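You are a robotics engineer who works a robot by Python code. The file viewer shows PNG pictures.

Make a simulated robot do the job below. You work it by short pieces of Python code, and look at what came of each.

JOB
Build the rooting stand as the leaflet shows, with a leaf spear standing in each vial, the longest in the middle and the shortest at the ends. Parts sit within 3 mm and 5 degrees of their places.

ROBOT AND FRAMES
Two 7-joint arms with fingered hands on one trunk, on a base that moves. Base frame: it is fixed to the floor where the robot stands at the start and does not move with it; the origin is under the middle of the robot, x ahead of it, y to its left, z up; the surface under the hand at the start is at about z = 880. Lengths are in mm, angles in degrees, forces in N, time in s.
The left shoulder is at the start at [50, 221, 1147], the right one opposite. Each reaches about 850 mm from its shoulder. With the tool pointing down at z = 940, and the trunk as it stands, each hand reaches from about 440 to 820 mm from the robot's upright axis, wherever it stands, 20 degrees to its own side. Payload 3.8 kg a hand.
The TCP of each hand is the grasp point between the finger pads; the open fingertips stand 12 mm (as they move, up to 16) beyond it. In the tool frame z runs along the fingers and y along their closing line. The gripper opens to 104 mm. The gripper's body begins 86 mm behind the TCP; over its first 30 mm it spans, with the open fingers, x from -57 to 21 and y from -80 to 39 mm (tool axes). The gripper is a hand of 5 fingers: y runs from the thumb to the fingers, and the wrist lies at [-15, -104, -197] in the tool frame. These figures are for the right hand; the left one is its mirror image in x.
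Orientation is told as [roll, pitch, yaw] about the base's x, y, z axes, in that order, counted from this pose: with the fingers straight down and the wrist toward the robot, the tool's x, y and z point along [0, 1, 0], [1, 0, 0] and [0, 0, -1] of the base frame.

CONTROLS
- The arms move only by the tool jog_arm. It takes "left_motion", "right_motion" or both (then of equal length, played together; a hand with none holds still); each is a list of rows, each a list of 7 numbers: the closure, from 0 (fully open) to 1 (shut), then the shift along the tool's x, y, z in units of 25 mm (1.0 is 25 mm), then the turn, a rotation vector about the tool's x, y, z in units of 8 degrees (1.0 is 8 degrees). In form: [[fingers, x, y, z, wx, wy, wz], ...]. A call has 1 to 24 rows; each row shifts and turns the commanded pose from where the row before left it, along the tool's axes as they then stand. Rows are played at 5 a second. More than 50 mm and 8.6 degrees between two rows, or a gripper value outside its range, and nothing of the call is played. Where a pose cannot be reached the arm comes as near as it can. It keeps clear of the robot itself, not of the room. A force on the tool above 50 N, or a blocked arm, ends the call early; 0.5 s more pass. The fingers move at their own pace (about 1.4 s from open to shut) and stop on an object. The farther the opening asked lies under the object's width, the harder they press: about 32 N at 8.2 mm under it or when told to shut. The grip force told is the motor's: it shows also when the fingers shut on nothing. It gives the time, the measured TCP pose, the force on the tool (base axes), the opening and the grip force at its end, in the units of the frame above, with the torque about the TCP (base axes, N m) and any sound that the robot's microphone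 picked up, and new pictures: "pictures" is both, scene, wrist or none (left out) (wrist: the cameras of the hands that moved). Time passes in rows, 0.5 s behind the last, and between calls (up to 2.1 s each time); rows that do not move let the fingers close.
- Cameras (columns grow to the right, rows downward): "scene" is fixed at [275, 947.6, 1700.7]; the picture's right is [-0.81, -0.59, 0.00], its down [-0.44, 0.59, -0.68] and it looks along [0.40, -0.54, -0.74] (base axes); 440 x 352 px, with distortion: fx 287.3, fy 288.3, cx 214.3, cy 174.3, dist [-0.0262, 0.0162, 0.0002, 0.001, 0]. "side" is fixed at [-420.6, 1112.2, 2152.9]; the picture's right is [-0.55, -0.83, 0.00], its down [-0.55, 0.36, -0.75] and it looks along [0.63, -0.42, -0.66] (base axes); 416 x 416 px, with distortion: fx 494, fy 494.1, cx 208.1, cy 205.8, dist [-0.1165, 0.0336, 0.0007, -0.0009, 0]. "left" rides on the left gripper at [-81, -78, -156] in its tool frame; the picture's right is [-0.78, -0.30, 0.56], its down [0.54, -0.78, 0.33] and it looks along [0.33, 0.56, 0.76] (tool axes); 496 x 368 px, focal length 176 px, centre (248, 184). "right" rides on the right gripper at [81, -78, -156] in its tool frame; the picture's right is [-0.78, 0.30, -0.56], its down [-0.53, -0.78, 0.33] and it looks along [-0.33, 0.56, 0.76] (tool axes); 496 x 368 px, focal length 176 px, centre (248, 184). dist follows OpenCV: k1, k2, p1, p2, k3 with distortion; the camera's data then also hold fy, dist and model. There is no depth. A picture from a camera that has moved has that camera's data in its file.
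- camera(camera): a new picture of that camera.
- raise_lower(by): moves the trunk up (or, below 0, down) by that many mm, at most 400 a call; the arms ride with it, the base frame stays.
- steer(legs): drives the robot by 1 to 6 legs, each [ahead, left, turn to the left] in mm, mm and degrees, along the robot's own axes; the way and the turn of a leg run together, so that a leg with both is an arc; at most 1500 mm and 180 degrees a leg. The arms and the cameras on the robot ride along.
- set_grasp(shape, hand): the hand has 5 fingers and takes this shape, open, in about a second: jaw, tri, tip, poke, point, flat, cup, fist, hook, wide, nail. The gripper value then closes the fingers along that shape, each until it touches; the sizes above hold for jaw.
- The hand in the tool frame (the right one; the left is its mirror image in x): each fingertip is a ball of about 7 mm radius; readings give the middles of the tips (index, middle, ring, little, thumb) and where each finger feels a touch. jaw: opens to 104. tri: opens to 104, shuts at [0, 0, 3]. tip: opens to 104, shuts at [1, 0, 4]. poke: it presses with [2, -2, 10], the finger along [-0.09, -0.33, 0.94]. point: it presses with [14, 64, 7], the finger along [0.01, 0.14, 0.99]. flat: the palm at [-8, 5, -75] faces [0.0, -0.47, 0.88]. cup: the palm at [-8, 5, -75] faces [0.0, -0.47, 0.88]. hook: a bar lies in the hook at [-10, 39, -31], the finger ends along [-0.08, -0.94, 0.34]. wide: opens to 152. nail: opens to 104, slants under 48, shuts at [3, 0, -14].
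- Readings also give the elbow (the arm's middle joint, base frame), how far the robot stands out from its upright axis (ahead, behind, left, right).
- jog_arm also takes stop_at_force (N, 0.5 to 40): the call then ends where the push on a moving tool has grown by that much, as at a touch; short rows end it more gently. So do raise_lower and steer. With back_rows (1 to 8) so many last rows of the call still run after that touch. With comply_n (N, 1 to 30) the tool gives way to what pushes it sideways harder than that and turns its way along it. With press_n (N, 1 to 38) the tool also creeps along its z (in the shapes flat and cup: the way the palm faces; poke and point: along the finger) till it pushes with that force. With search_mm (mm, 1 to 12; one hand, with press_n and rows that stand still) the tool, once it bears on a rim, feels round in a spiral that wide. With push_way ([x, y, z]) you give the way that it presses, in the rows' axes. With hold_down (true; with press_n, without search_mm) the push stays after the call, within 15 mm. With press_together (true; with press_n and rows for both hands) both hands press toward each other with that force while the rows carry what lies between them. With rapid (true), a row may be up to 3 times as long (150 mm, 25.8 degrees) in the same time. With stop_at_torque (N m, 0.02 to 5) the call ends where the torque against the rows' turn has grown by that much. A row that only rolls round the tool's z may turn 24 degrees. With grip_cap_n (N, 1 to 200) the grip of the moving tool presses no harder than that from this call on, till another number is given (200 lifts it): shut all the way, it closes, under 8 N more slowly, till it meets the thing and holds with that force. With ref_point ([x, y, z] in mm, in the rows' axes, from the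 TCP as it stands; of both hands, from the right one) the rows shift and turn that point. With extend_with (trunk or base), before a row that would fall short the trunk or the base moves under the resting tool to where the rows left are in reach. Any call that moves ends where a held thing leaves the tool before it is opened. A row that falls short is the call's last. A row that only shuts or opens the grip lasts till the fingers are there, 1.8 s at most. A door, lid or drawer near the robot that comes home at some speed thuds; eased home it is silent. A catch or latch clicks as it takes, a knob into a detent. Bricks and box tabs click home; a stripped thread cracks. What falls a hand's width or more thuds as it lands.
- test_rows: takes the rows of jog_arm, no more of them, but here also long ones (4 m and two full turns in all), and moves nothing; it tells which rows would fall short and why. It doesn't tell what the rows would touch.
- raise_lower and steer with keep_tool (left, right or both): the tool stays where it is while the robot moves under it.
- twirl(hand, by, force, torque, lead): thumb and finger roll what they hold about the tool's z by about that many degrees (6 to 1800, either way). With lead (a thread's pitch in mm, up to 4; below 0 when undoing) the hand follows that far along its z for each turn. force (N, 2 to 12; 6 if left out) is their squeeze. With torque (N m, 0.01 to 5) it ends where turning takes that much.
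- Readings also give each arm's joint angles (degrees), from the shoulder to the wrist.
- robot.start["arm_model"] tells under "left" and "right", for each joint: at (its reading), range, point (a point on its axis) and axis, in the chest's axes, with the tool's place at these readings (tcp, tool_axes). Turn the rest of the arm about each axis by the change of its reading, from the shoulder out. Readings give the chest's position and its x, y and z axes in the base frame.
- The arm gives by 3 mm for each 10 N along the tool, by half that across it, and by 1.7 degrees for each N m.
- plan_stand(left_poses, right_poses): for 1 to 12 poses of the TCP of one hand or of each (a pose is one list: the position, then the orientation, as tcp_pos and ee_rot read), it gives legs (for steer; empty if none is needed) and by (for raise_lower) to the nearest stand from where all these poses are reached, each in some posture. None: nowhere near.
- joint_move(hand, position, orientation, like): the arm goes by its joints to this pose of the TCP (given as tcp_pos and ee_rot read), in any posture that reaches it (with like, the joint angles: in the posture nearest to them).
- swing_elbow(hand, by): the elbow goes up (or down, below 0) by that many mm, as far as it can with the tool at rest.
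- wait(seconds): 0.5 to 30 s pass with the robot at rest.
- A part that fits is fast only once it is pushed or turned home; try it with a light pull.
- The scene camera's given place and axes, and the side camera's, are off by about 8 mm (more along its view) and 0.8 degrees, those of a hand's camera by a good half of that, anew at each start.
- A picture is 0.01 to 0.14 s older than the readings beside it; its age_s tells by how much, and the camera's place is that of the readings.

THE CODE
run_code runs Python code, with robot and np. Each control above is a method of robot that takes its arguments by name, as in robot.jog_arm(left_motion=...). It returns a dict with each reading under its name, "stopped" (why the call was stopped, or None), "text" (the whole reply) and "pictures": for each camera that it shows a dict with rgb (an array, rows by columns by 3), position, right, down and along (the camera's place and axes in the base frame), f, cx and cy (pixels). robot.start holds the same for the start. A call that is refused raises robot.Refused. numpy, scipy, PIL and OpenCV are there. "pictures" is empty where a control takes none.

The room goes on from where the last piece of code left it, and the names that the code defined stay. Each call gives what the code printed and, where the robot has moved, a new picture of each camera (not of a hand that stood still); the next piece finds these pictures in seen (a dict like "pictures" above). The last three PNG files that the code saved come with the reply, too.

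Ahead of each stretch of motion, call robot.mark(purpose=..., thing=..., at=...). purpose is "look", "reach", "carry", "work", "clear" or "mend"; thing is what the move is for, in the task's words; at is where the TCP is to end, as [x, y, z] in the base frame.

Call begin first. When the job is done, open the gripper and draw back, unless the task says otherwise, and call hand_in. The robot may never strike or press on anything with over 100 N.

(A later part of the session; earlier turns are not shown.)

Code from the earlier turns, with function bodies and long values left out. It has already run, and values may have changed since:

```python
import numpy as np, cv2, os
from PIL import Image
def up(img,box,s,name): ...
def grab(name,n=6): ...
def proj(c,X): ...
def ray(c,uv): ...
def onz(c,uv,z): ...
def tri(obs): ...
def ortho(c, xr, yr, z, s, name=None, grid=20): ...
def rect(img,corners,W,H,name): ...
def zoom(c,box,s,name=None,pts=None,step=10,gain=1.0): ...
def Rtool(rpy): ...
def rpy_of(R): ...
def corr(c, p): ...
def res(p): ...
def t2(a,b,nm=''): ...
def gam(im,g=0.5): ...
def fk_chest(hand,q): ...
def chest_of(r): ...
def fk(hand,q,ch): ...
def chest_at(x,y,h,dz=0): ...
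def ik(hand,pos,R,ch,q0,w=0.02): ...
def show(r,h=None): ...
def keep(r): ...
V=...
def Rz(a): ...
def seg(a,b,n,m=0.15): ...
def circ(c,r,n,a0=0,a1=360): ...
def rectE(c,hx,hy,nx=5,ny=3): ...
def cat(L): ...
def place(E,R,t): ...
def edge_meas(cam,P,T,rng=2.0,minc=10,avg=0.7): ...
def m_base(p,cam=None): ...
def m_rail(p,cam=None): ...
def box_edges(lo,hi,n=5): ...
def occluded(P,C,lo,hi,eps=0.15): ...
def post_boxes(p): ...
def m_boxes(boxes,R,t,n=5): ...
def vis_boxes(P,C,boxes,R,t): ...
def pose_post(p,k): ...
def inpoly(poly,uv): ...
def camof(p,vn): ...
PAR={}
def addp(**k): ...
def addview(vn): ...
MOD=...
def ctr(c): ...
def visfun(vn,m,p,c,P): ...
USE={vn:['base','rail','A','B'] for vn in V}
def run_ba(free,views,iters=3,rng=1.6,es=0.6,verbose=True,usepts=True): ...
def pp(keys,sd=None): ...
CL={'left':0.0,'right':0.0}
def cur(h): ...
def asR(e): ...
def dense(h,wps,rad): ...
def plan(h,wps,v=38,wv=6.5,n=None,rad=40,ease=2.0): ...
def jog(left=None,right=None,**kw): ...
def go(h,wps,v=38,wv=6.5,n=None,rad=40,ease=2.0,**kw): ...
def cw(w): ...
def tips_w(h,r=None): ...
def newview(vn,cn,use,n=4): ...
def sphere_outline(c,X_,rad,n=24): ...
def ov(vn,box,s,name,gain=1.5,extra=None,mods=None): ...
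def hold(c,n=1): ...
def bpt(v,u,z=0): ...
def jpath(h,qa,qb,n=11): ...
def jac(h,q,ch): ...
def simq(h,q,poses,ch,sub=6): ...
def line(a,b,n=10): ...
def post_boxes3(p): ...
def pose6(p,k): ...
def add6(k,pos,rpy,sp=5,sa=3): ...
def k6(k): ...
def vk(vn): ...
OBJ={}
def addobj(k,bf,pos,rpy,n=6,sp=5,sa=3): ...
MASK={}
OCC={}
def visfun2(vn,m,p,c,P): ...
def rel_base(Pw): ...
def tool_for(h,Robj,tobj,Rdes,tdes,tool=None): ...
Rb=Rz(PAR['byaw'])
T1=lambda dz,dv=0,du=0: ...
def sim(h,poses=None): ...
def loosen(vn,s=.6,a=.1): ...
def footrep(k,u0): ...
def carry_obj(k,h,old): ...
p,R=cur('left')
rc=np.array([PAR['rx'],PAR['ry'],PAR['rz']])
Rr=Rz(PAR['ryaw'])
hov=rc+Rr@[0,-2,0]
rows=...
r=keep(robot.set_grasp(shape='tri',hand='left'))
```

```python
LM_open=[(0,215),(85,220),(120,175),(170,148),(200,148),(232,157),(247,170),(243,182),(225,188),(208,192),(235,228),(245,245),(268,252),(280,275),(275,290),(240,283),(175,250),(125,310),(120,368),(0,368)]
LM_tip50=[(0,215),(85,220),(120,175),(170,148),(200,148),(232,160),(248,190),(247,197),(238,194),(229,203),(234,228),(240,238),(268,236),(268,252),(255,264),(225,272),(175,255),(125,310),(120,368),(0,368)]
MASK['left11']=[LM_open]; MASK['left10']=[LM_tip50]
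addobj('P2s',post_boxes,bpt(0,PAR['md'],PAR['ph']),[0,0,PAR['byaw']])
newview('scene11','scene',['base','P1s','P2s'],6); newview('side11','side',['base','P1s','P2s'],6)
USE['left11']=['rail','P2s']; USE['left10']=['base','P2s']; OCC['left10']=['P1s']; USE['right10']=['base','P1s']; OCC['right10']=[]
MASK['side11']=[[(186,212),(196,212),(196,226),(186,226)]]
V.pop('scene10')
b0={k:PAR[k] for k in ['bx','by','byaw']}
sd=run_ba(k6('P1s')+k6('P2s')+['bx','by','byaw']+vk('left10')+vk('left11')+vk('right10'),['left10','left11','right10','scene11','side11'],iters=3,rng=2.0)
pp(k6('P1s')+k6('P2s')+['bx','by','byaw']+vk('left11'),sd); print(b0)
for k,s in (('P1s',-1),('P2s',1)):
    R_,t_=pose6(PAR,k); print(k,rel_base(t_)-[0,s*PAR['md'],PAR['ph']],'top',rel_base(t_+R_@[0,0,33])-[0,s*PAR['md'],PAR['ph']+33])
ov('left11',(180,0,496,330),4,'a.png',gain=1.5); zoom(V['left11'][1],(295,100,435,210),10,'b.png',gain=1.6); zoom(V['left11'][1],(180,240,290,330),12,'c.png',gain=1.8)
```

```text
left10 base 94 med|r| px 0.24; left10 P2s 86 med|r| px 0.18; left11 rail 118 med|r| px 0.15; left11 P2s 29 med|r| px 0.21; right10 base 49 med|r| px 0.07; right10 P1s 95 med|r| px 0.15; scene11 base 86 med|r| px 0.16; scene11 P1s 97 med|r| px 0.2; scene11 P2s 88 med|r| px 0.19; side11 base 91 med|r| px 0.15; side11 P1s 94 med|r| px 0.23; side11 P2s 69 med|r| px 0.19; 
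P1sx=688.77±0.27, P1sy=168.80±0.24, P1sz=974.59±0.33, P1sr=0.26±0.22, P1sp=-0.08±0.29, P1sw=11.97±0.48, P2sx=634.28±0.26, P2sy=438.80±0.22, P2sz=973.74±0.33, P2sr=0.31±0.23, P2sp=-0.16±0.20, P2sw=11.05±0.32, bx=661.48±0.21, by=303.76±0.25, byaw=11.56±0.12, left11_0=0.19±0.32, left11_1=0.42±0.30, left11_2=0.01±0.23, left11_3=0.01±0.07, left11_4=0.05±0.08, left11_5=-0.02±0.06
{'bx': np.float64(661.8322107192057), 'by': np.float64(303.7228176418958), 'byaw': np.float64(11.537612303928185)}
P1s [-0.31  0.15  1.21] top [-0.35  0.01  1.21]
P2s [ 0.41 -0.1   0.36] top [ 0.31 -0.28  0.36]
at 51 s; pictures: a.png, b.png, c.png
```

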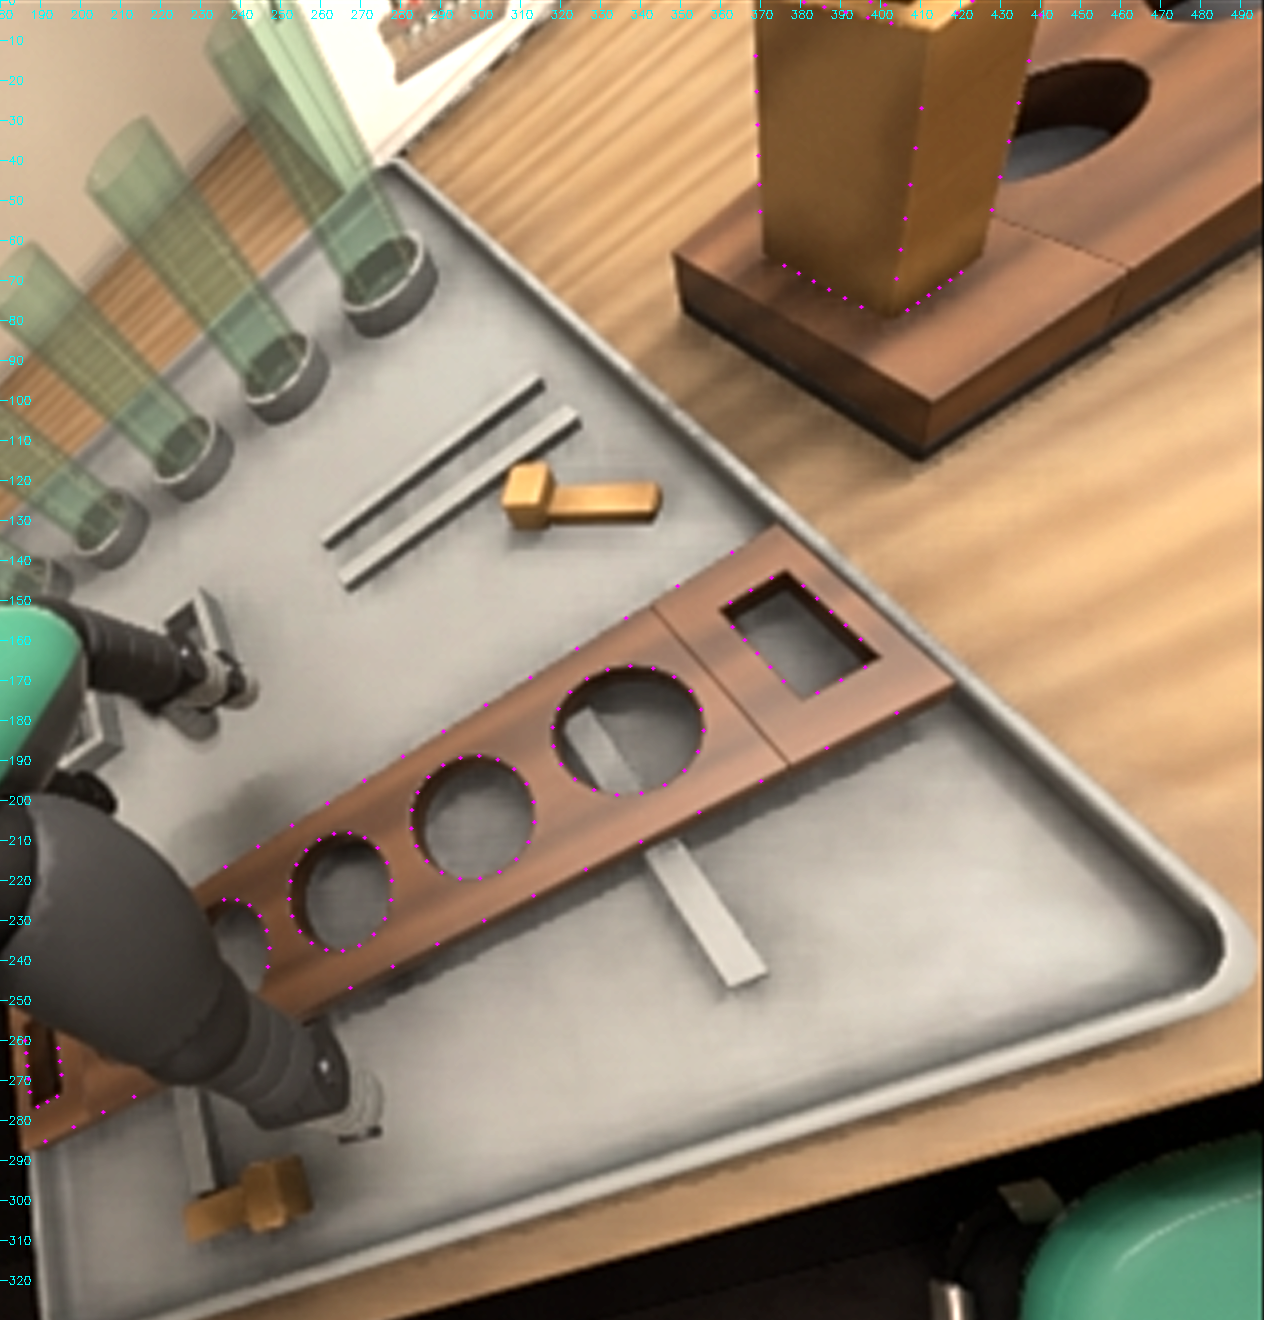

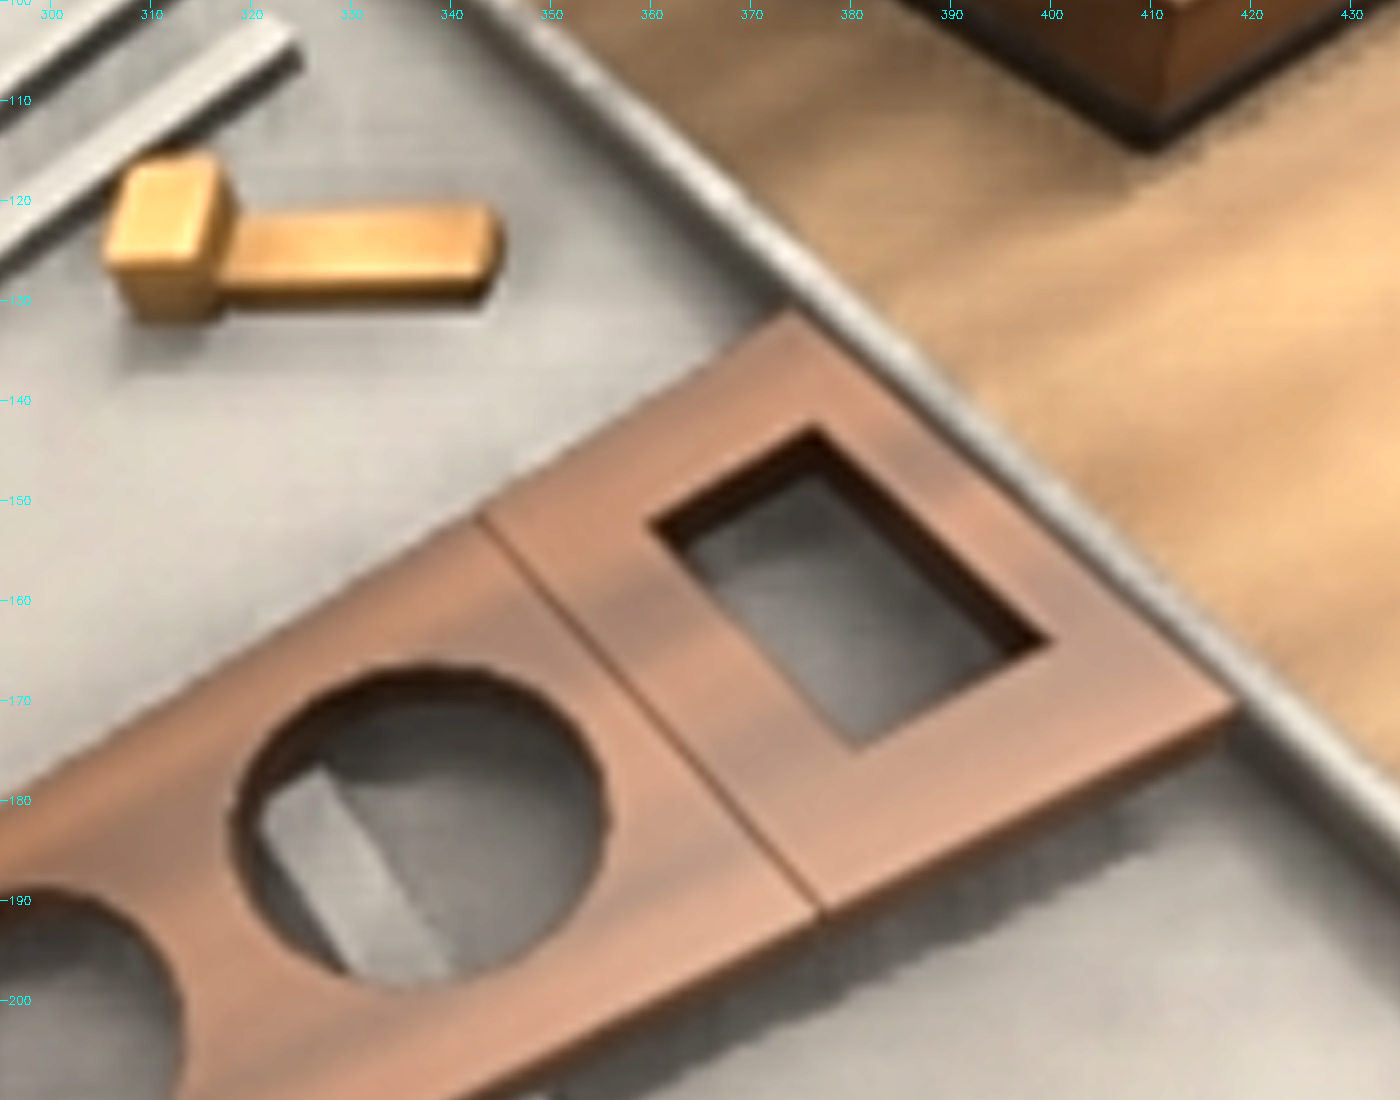

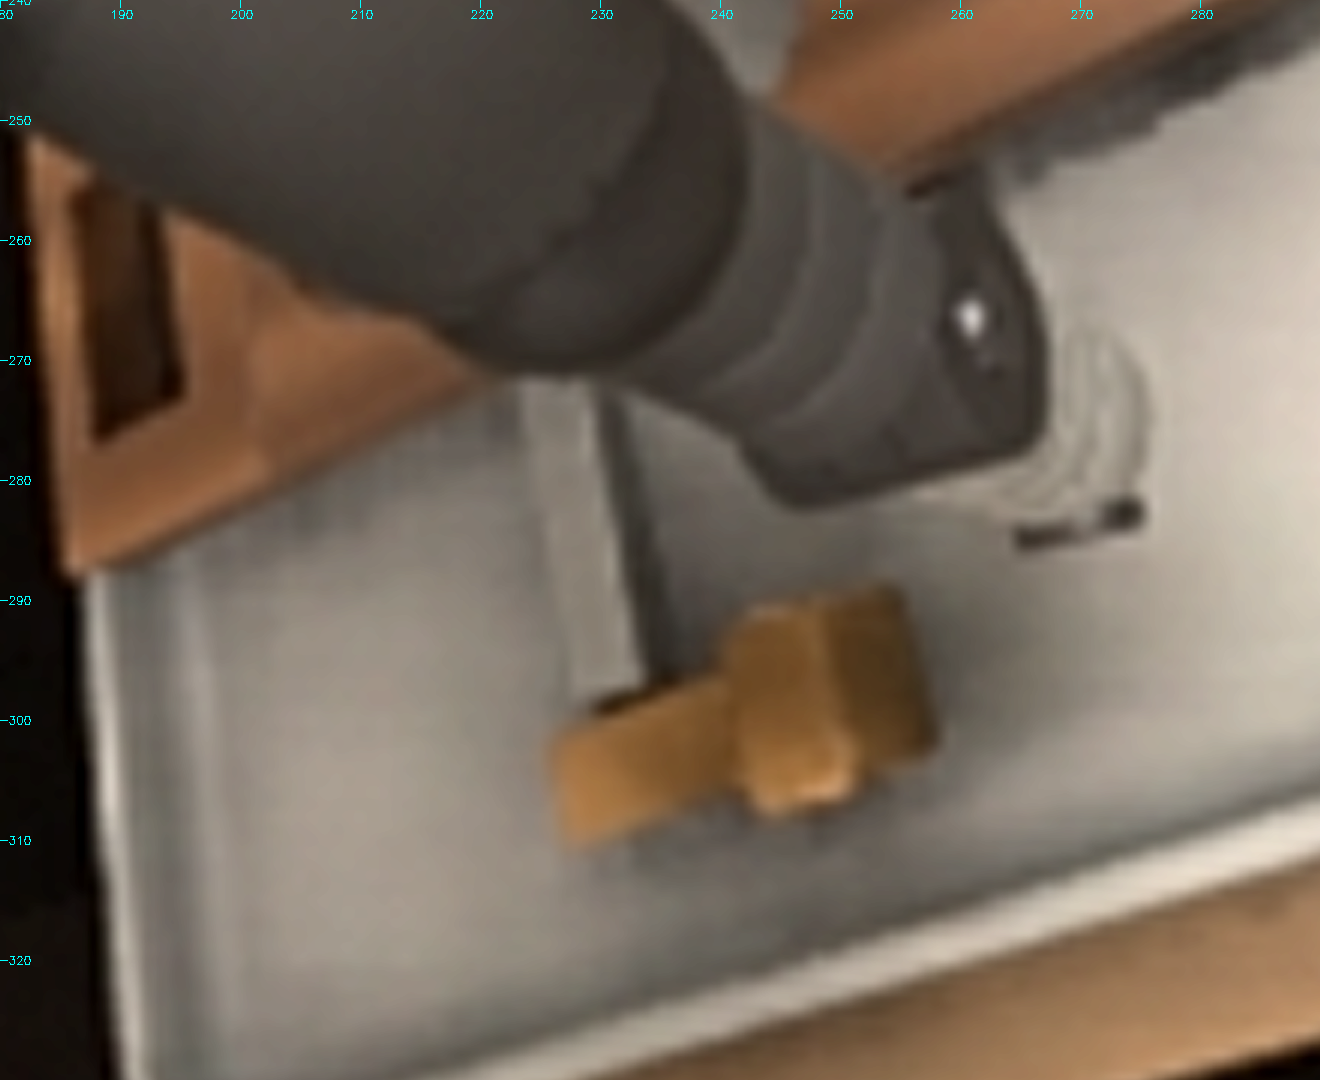

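```python
def vdrop(c,uv_top,ztop,uv_bot):
    P=onz(c,uv_top,ztop); zs=np.linspace(ztop-40,ztop+140,1801); Q=np.tile(P,(len(zs),1)); Q[:,2]=zs
    e=np.linalg.norm(proj(c,Q)-uv_bot,axis=1); return P,zs[e.argmin()],e.min()
c=camof(PAR,'left11')
print('rail',vdrop(c,(376.3,142.3),PAR['rz'],(376.5,147.5)),vdrop(c,(419,170.3),PAR['rz'],(416.8,174.7)))
print('base',vdrop(c,(412.3,100),PAR['bz'],(410,115.5)))
print('rail corners',[Rr.T@(onz(c,uv,PAR['rz'])-rc) for uv in [(374,130.5),(419,170.3),(185,288)]])
print('base corners',[rel_base(onz(c,uv,PAR['bz'])) for uv in [(412.3,100),(348.3,63.5)]])
addp(kl=(12,3),kw=(7.5,2),kh=(16,3),sl=(33,4),sw=(5,2),sh=(7,2),tz=(885,4))
def key_boxes(p): return [([-p['kl'],-p['kw'],0],[0,p['kw'],p['kh']]),([0,-p['sw'],0],[p['sl'],p['sw'],p['sh']])]
def pose_key(p,k): return Rz(p[k+'w']),np.array([p[k+'x'],p[k+'y'],p['tz']])
for k in ('K1','K2'):
    OBJ[k]=(key_boxes,lambda p,k=k:pose_key(p,k)); MOD[k]=lambda p,k=k:m_boxes(key_boxes(p),*pose_key(p,k),4)
h1=tri([(camof(PAR,'left11'),(311.5,120.8)),(camof(PAR,'right1'),(66.2,191)),(camof(PAR,'left2'),(472.5,183)),(camof(PAR,'scene0'),(202,215.4))]); print(h1)
t1=tri([(camof(PAR,'left11'),(343.5,124)),(camof(PAR,'right1'),(72,213.3)),(camof(PAR,'scene0'),(212.8,214.3))]); print(t1)
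h2=tri([(camof(PAR,'left11'),(245.7,299)),(camof(PAR,'left1'),(314,252.3)),(camof(PAR,'scene0'),(222.9,282.9))]); print(h2)
t2_=tri([(camof(PAR,'left11'),(226.8,305.5)),(camof(PAR,'left1'),(300.3,259.3)),(camof(PAR,'scene0'),(216.9,296.7))]); print(t2_)
for k,h,t in (('K1',h1[0],t1[0]),('K2',h2[0],t2_[0])):
    a=np.degrees(np.arctan2(*(t-h)[[1,0]])); o=h+Rz(a)@[6,0,0]; addp(**{k+'x':(o[0],5),k+'y':(o[1],5),k+'w':(a,6)}); print(k,o,a,np.linalg.norm((t-h)[:2]))
```

```text
rail (array([555.47, 494.06, 904.26]), np.float64(893.5586505981796), np.float64(0.1434000257891682)) (array([513.69, 480.55, 904.26]), np.float64(893.9586505981797), np.float64(0.18273194687591554))
base (array([581.88, 450.48, 904.69]), np.float64(880.8934511986305), np.float64(1.0099794150402366))
rail corners [array([  28.55, -152.98,    0.  ]), array([ -27.76, -153.09,    0.  ]), array([-27.52, 154.48,   0.  ])]
base corners [array([-48.59, 159.69,   0.  ]), array([ 48.43, 159.97,   0.  ])]
(array([625.3 , 538.83, 901.81]), [array([-0.4,  0.3]), array([0.1, 0.3]), array([ 0.1, -0.2]), array([-0. , -0.1])])
(array([603.24, 507.92, 891.51]), [array([0.2, 0.6]), array([ 0.1, -0.4]), array([ 0.1, -0.2])])
(array([440.06, 681.62, 901.09]), [array([ 0. , -0.6]), array([-0.1,  0.2]), array([ 0.1, -0. ])])
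(array([434.57, 718.99, 890.45]), [array([0.6, 0.1]), array([-0.4,  0.3]), array([-0.1, -0.3])])
K1 [621.81 533.95 901.81] -125.51223993064417 37.971974258265334
K2 [439.19 687.55 901.09] 98.36099366136753 37.77154378754943
at 51 s; pictures: none, as the robot has not moved
```

```python
kv={'K1':['scene0','side0','left0','left1','right1','left2','left7','left11'],'K2':['scene0','side0','left1','left11']}
USE0={k:list(v) for k,v in USE.items()}
for k,vs in kv.items():
    for vn in vs: USE[vn]=USE[vn]+[k]
loosen('left7')
kp=['kl','kw','kh','sl','sw','sh','tz','K1x','K1y','K1w','K2x','K2y','K2w']
sd=run_ba(kp+vk('left7'),kv['K1'],iters=4,rng=2.0); pp(kp,sd)
i1=ov('left11',(298,108,354,140),14,None,mods=['K1']); i2=ov('left11',(215,284,271,316),14,None,mods=['K2'])
i3=ov('left7',(396,194,474,232),10,None,mods=['K1']); i4=ov('right1',(35,180,113,218),10,None,mods=['K1'],gain=1.1)
Image.fromarray(np.vstack([np.hstack([i1[:,:780],i2[:,:780]]),np.hstack([i3,i4])])).save('a.png')
# key hole in the tenon, rectified on the outer face of the right post and the inner face of the left one
def face(vn,k,u,box=(-20,20,-5,40),s=16,gain=1.5):
    c=camof(PAR,vn); R_,t_=pose6(PAR,k); xs=np.arange(box[0],box[1],1/s); zs=np.arange(box[3],box[2],-1/s); Xg,Zg=np.meshgrid(xs,zs)
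    P=np.stack([Xg.ravel(),np.full(Xg.size,u),Zg.ravel()],1)@R_.T+t_; uv=proj(c,P).reshape(Xg.shape+(2,)).astype(np.float32)
    im=np.clip(cv2.remap(c['rgb'],uv[...,0],uv[...,1],cv2.INTER_CUBIC)*gain,0,255).astype(np.uint8)
    for x in range(int(box[0]),int(box[1]),5):
        for z in range(int(box[2]),int(box[3]),5): cv2.circle(im,(int((x-box[0])*s),int((box[3]-z)*s)),2 if x else 3,(0,255,255),-1)
    for z in range(int(box[2]),int(box[3]),5): cv2.putText(im,str(z),(3,int((box[3]-z)*s)),0,0.45,(0,255,255),1)
    return im
Image.fromarray(np.hstack([face('right10','P1s',-PAR['tt'],s=13,gain=1.2),face('left10','P2s',-PAR['tt'],s=13),face('scene11','P2s',PAR['tt'],s=13)])).save('b.png')
```

```text
scene0 base 132 med|r| px 0.15; scene0 rail 165 med|r| px 0.11; scene0 A 73 med|r| px 0.14; scene0 B 78 med|r| px 0.12; scene0 K1 55 med|r| px 0.26; scene0 K2 68 med|r| px 0.43; side0 base 85 med|r| px 0.13; side0 rail 162 med|r| px 0.1; side0 A 75 med|r| px 0.15; side0 B 75 med|r| px 0.14; side0 K1 68 med|r| px 0.26; side0 K2 64 med|r| px 0.25; left0 base 132 med|r| px 0.16; left0 rail 59 med|r| px 0.1; left1 base 84 med|r| px 0.13; left1 rail 154 med|r| px 0.11; left1 A 77 med|r| px 0.19; left1 B 58 med|r| px 0.17; left1 K1 62 med|r| px 0.34; left1 K2 53 med|r| px 0.28; right1 base 105 med|r| px 0.18; right1 rail 31 med|r| px 0.09; right1 A 5 med|r| px 0.15; right1 K1 68 med|r| px 0.25; left2 rail 102 med|r| px 0.13; left2 A 81 med|r| px 0.24; left2 B 72 med|r| px 0.2; left2 K1 37 med|r| px 0.16; left7 rail 88 med|r| px 0.18; left7 A 69 med|r| px 0.3; left7 K1 52 med|r| px 0.35; left11 rail 118 med|r| px 0.15; left11 P2s 29 med|r| px 0.21; left11 K1 59 med|r| px 0.25; left11 K2 43 med|r| px 0.26; 
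kl=11.98±0.18, kw=7.22±0.10, kh=16.46±0.42, sl=32.49±0.19, sw=4.70±0.11, sh=7.43±0.44, tz=885.07±0.36, K1x=621.73±0.12, K1y=534.22±0.13, K1w=-125.64±0.36, K2x=438.72±0.13, K2y=687.49±0.22, K2w=97.90±0.44
at 51 s; pictures: a.png, b.png
```

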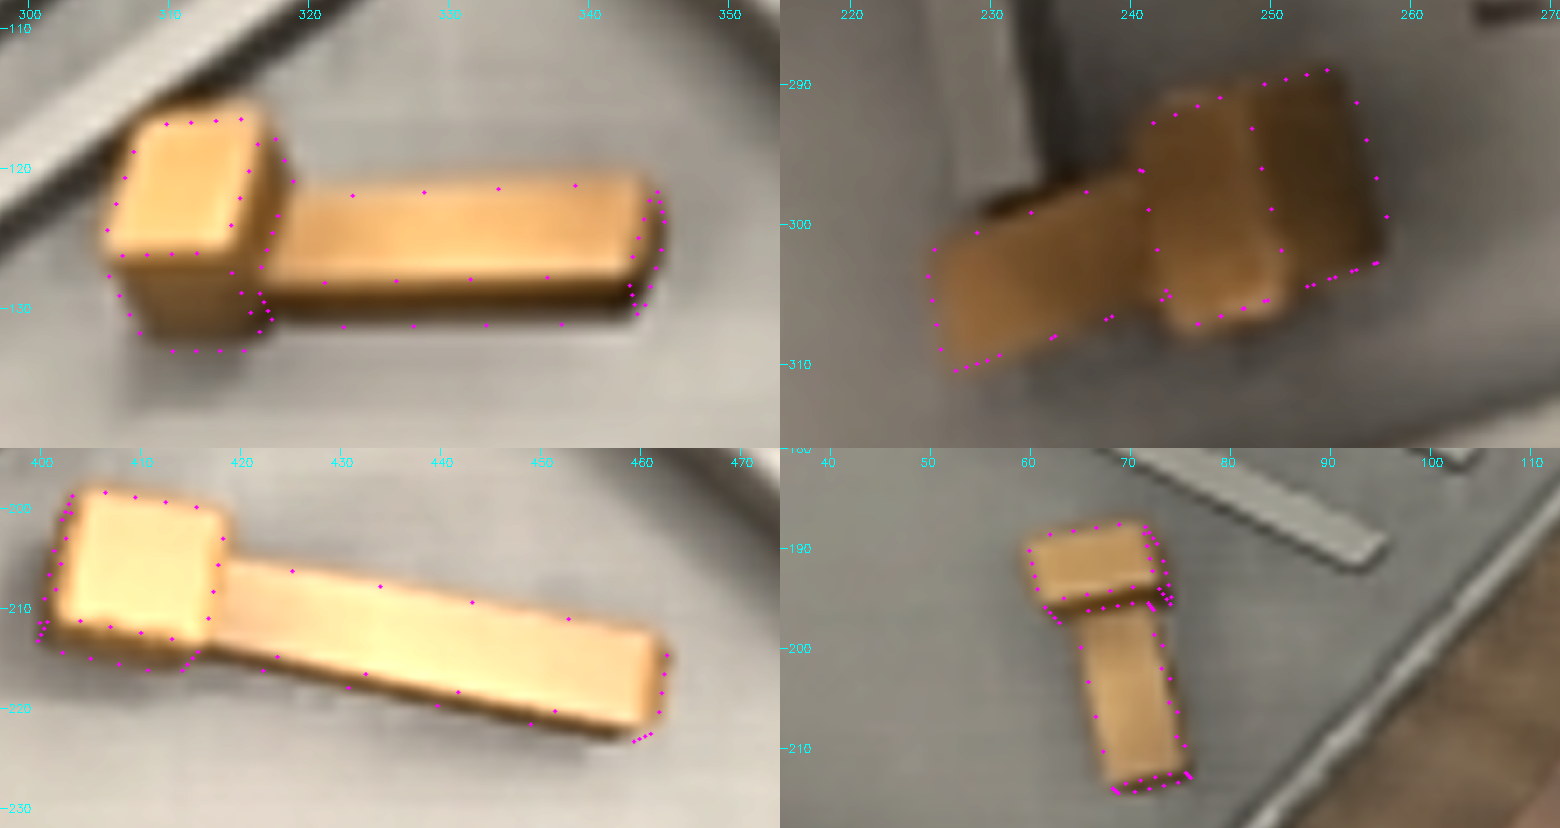

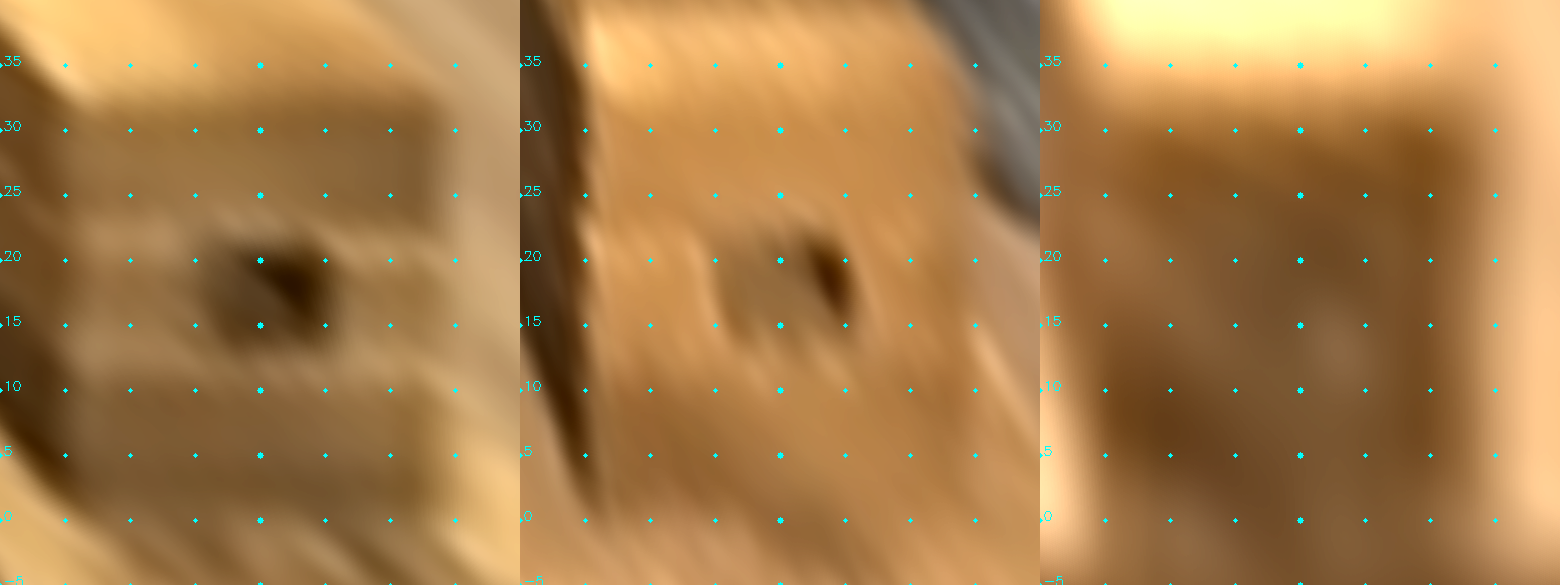

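```python
for vn in USE0: USE[vn]=USE0[vn]
tgt=rc+Rr@[0.3,-0.5,0]; tgt[2]=902.8
rows=plan('left',[(tgt,[0,0,PAR['ryaw']],cw(72))],v=16,ease=1.5); q=sim('left')
r=jog(left=rows,stop_at_force=None) if False else jog(left=rows)
print(tips_w('left')[[0,1,4]], (tips_w('left')[[0,1,4]]-rc)@Rr)
```

```text
q end [ 78.  95. -80. 127.  61. -52.  44.] min [ 78.  95. -80. 127.  61. -57.  41.] max [ 81.  95. -76. 127.  66. -52.  44.]
left pos [517.2, 636.6, 903.7] rot [0.1, -0.1, 9.0] F [0.7, 0.1, -0.1] T [0.0, -0.03, -0.03] w 69.1 gf 0.0
   q [77.4, 94.8, -78.8, 126.4, 61.1, -51.8, 43.2] el [105.5, 738.5, 1152.4] tips [[-7.8, 39.5, 3.7], [8.6, 41.6, 4.1], [25.1, -6.8, -55.9], [37.1, -7.8, -63.9], [0.1, -38.0, 5.1]]
{"left joints allow a turn about the tool's z of": [200.0, -130.0]}
[[557.44 635.08 900.06]
 [556.95 651.61 899.69]
 [479.66 630.76 898.53]] [[ 40.54  -7.74  -4.2 ]
 [ 42.75   8.65  -4.57]
 [-36.9    0.65  -5.72]]
at 55 s; pictures: scene, left, side
```

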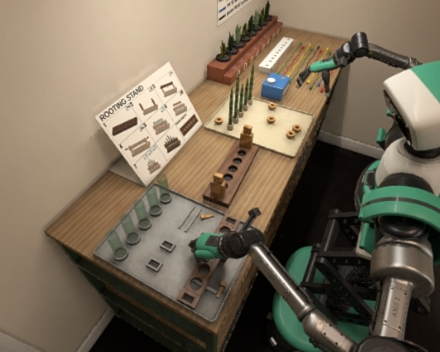

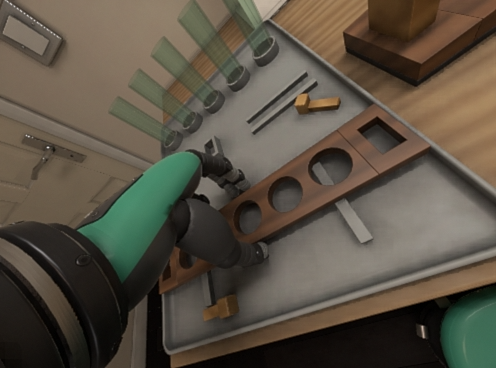

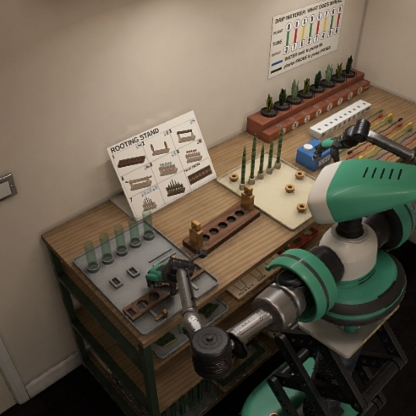

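```python
r=jog(left=hold(1),grip_cap_n=26)
p,R=cur('left')
Rt=Rz(PAR['byaw']-PAR['ryaw'])@R; off=Rz(PAR['byaw']-PAR['ryaw'])@(p-rc); hov=bpt(0,0,0)+off; hov[2]=1027
wps=[(p+[2,0,70],None,1),([545,560,1050],None,1),([hov[0]-5,hov[1]+15,1048],Rt,1),(hov,Rt,1)]
rows=plan('left',wps,v=34,rad=[35,50,15],ease=2.5); print(len(rows)); print(np.round(sim('left'))); print(np.array([p for p,_ in plan.poses])); print(robot.test_rows(left_motion=rows)['text'])
newview('left12','left',['rail']); loosen('left12')
```

```text
left pos [517.1, 636.6, 903.8] rot [0.1, -0.2, 9.0] F [-0.1, 0.1, 0.1] T [-0.03, 0.03, -0.03] w 45.4 gf 26.2
   q [77.4, 94.8, -78.8, 126.5, 61.1, -51.8, 43.2] el [105.5, 738.5, 1152.4] tips [[-7.8, 32.7, 4.2], [8.9, 31.5, 4.5], [25.5, -6.5, -60.4], [36.4, -7.1, -67.4], [-0.5, -32.9, 2.7]]
{'left_mean force': [-0.3, -0.11, 0.07], 'left_touch': [[-7.8, 28.0, 3.6], [8.8, 27.3, 4.1], None, None, [-0.5, -28.6, 3.0]], 'right_mean force': [0.25, -0.18, 0.0], "left joints allow a turn about the tool's z of": [200.0, -130.0]}
17
q end [ 97.  24. -76.  99.  54. -93.  72.] min [ 78.  24. -78.  99.  54. -95.  39.] max [ 98.  95. -65. 127.  72. -52.  72.]
[[ 78.  95. -78. 127.  62. -52.  43.]
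 [ 80.  95. -76. 127.  65. -55.  41.]
 [ 82.  95. -73. 127.  69. -60.  39.]
 [ 85.  93. -70. 127.  71. -65.  40.]
 [ 87.  88. -68. 127.  72. -71.  43.]
 [ 89.  83. -66. 127.  72. -76.  46.]
 [ 91.  77. -65. 126.  71. -81.  49.]
 [ 92.  70. -66. 125.  69. -85.  54.]
 [ 93.  64. -67. 123.  66. -88.  57.]
 [ 94.  57. -68. 121.  64. -90.  61.]
 [ 95.  51. -69. 118.  62. -92.  64.]
 [ 96.  45. -71. 114.  61. -93.  66.]
 [ 97.  38. -72. 110.  59. -94.  68.]
 [ 97.  32. -73. 105.  58. -95.  69.]
 [ 98.  26. -75. 100.  56. -94.  71.]
 [ 97.  24. -76.  99.  55. -93.  72.]
 [ 97.  24. -76.  99.  54. -93.  72.]]
[[ 517.22  636.6   907.92]
 [ 517.82  636.6   928.84]
 [ 519.47  634.13  960.04]
 [ 524.42  620.75  988.3 ]
 [ 531.68  599.39 1010.81]
 [ 539.92  576.16 1030.95]
 [ 550.67  549.38 1044.31]
 [ 563.37  520.69 1049.52]
 [ 576.85  491.79 1049.43]
 [ 590.34  462.89 1049.19]
 [ 603.83  433.99 1048.95]
 [ 617.32  405.09 1048.71]
 [ 630.81  376.19 1048.47]
 [ 644.31  347.29 1048.23]
 [ 656.99  319.37 1044.36]
 [ 661.69  306.35 1029.92]
 [ 662.39  304.27 1027.  ]]
every row is in reach
left fingertips at the last pose, as now bent (base frame): [[695.0, 303.0, 1023.0], [692.0, 320.0, 1023.0], [650.0, 328.0, 1088.0], [648.0, 339.0, 1094.0], [630.0, 298.0, 1024.0]]
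at 56 s; pictures: scene, left, side
```

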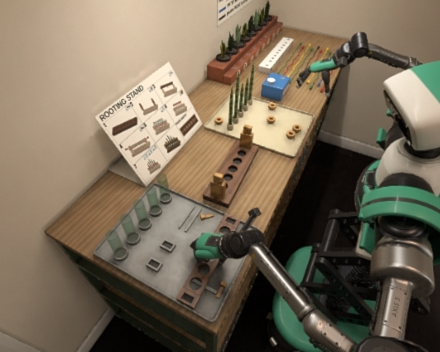

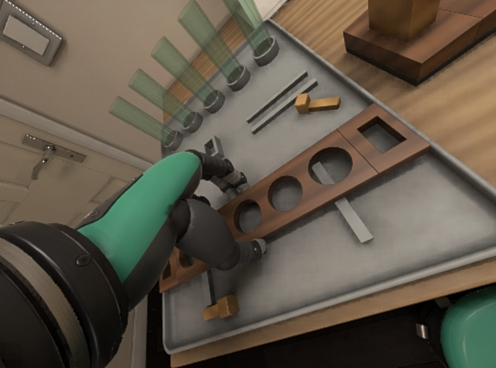

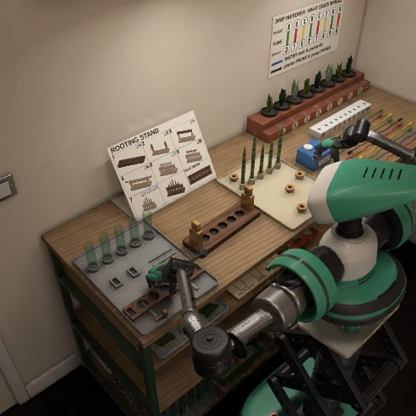

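```python
robot.mark(purpose='carry',thing='rail',at=[float(hov[0]),float(hov[1]),985])
p1,R1=cur('left')
r=jog(left=rows)
addp(rt=(10.7,1),rl=(153.8,2))
def m_rail6(p,k):
    L=[circ([0,47*i*p['sc'],0],p['rR'],20) for i in range(-2,3)]
    for s in (-1,1): L+=rectE([0,s*p['md'],0],p['rma'],p['rmb'])
    L+=[seg([s*p['rw'],-150,0],[s*p['rw'],150,0],24,0.02) for s in (-1,1)]
    L+=[seg([-p['rw'],s*p['rl'],0],[p['rw'],s*p['rl'],0],6,0.1) for s in (-1,1)]
    return place(cat(L),*pose6(p,k))
def rail_boxes(p): return [([-p['rw'],-p['rl'],-p['rt']],[p['rw'],p['rl'],0])]
def addrail(k,pos,rpy): add6(k,pos,rpy); MOD[k]=lambda p,k=k:m_rail6(p,k); OBJ[k]=(rail_boxes,lambda p,k=k:pose6(p,k))
addrail('RH',rc,[0,0,PAR['ryaw']]); carry_obj('RH','left',(p1,R1))
LM_tri56=[(0,215),(85,220),(120,175),(170,148),(200,148),(232,160),(252,183),(247,195),(225,198),(222,208),(238,238),(268,238),(272,255),(262,266),(225,272),(175,255),(125,310),(120,368),(0,368)]
newview('left13','left',['RH','base','P1s','P2s']); MASK['left13']=[LM_tri56]; loosen('left13')
newview('scene13','scene',['RH','P1s','P2s'],6); newview('side13','side',['RH','P1s','P2s'],6); newview('right13','right',['RH','base','P1s'])
ov('left13',(140,60,496,330),4,'a.png',gain=1.5)
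i1=ov('scene13',(190,100,275,215),8,None,gain=1.2); i2=ov('side13',(170,150,275,265),8,None,gain=1.4); Image.fromarray(np.hstack([i1,i2])).save('b.png')
ov('right13',(0,0,200,150),6,'c.png',gain=1.3)
```

```text
left pos [663.7, 303.9, 1028.9] rot [0.2, 0.0, 11.3] F [0.1, 0.6, -0.7] T [0.02, 0.01, 0.01] w 44.5 gf 26.1
   q [99.5, 24.5, -78.9, 98.4, 57.0, -91.7, 73.0] el [399.7, 581.7, 1158.4] tips [[-7.8, 32.7, 4.2], [8.9, 31.5, 4.5], [25.0, -3.7, -65.6], [37.2, -6.3, -70.8], [-0.5, -32.9, 2.7]]
{'left_touch': [[-8.5, 28.2, 4.2], [9.3, 28.0, 3.6], None, None, [-0.7, -27.8, 3.7]], "left joints allow a turn about the tool's z of": [140.0, -100.0]}
at 60 s; pictures: scene, left, side, a.png, b.png, c.png
```

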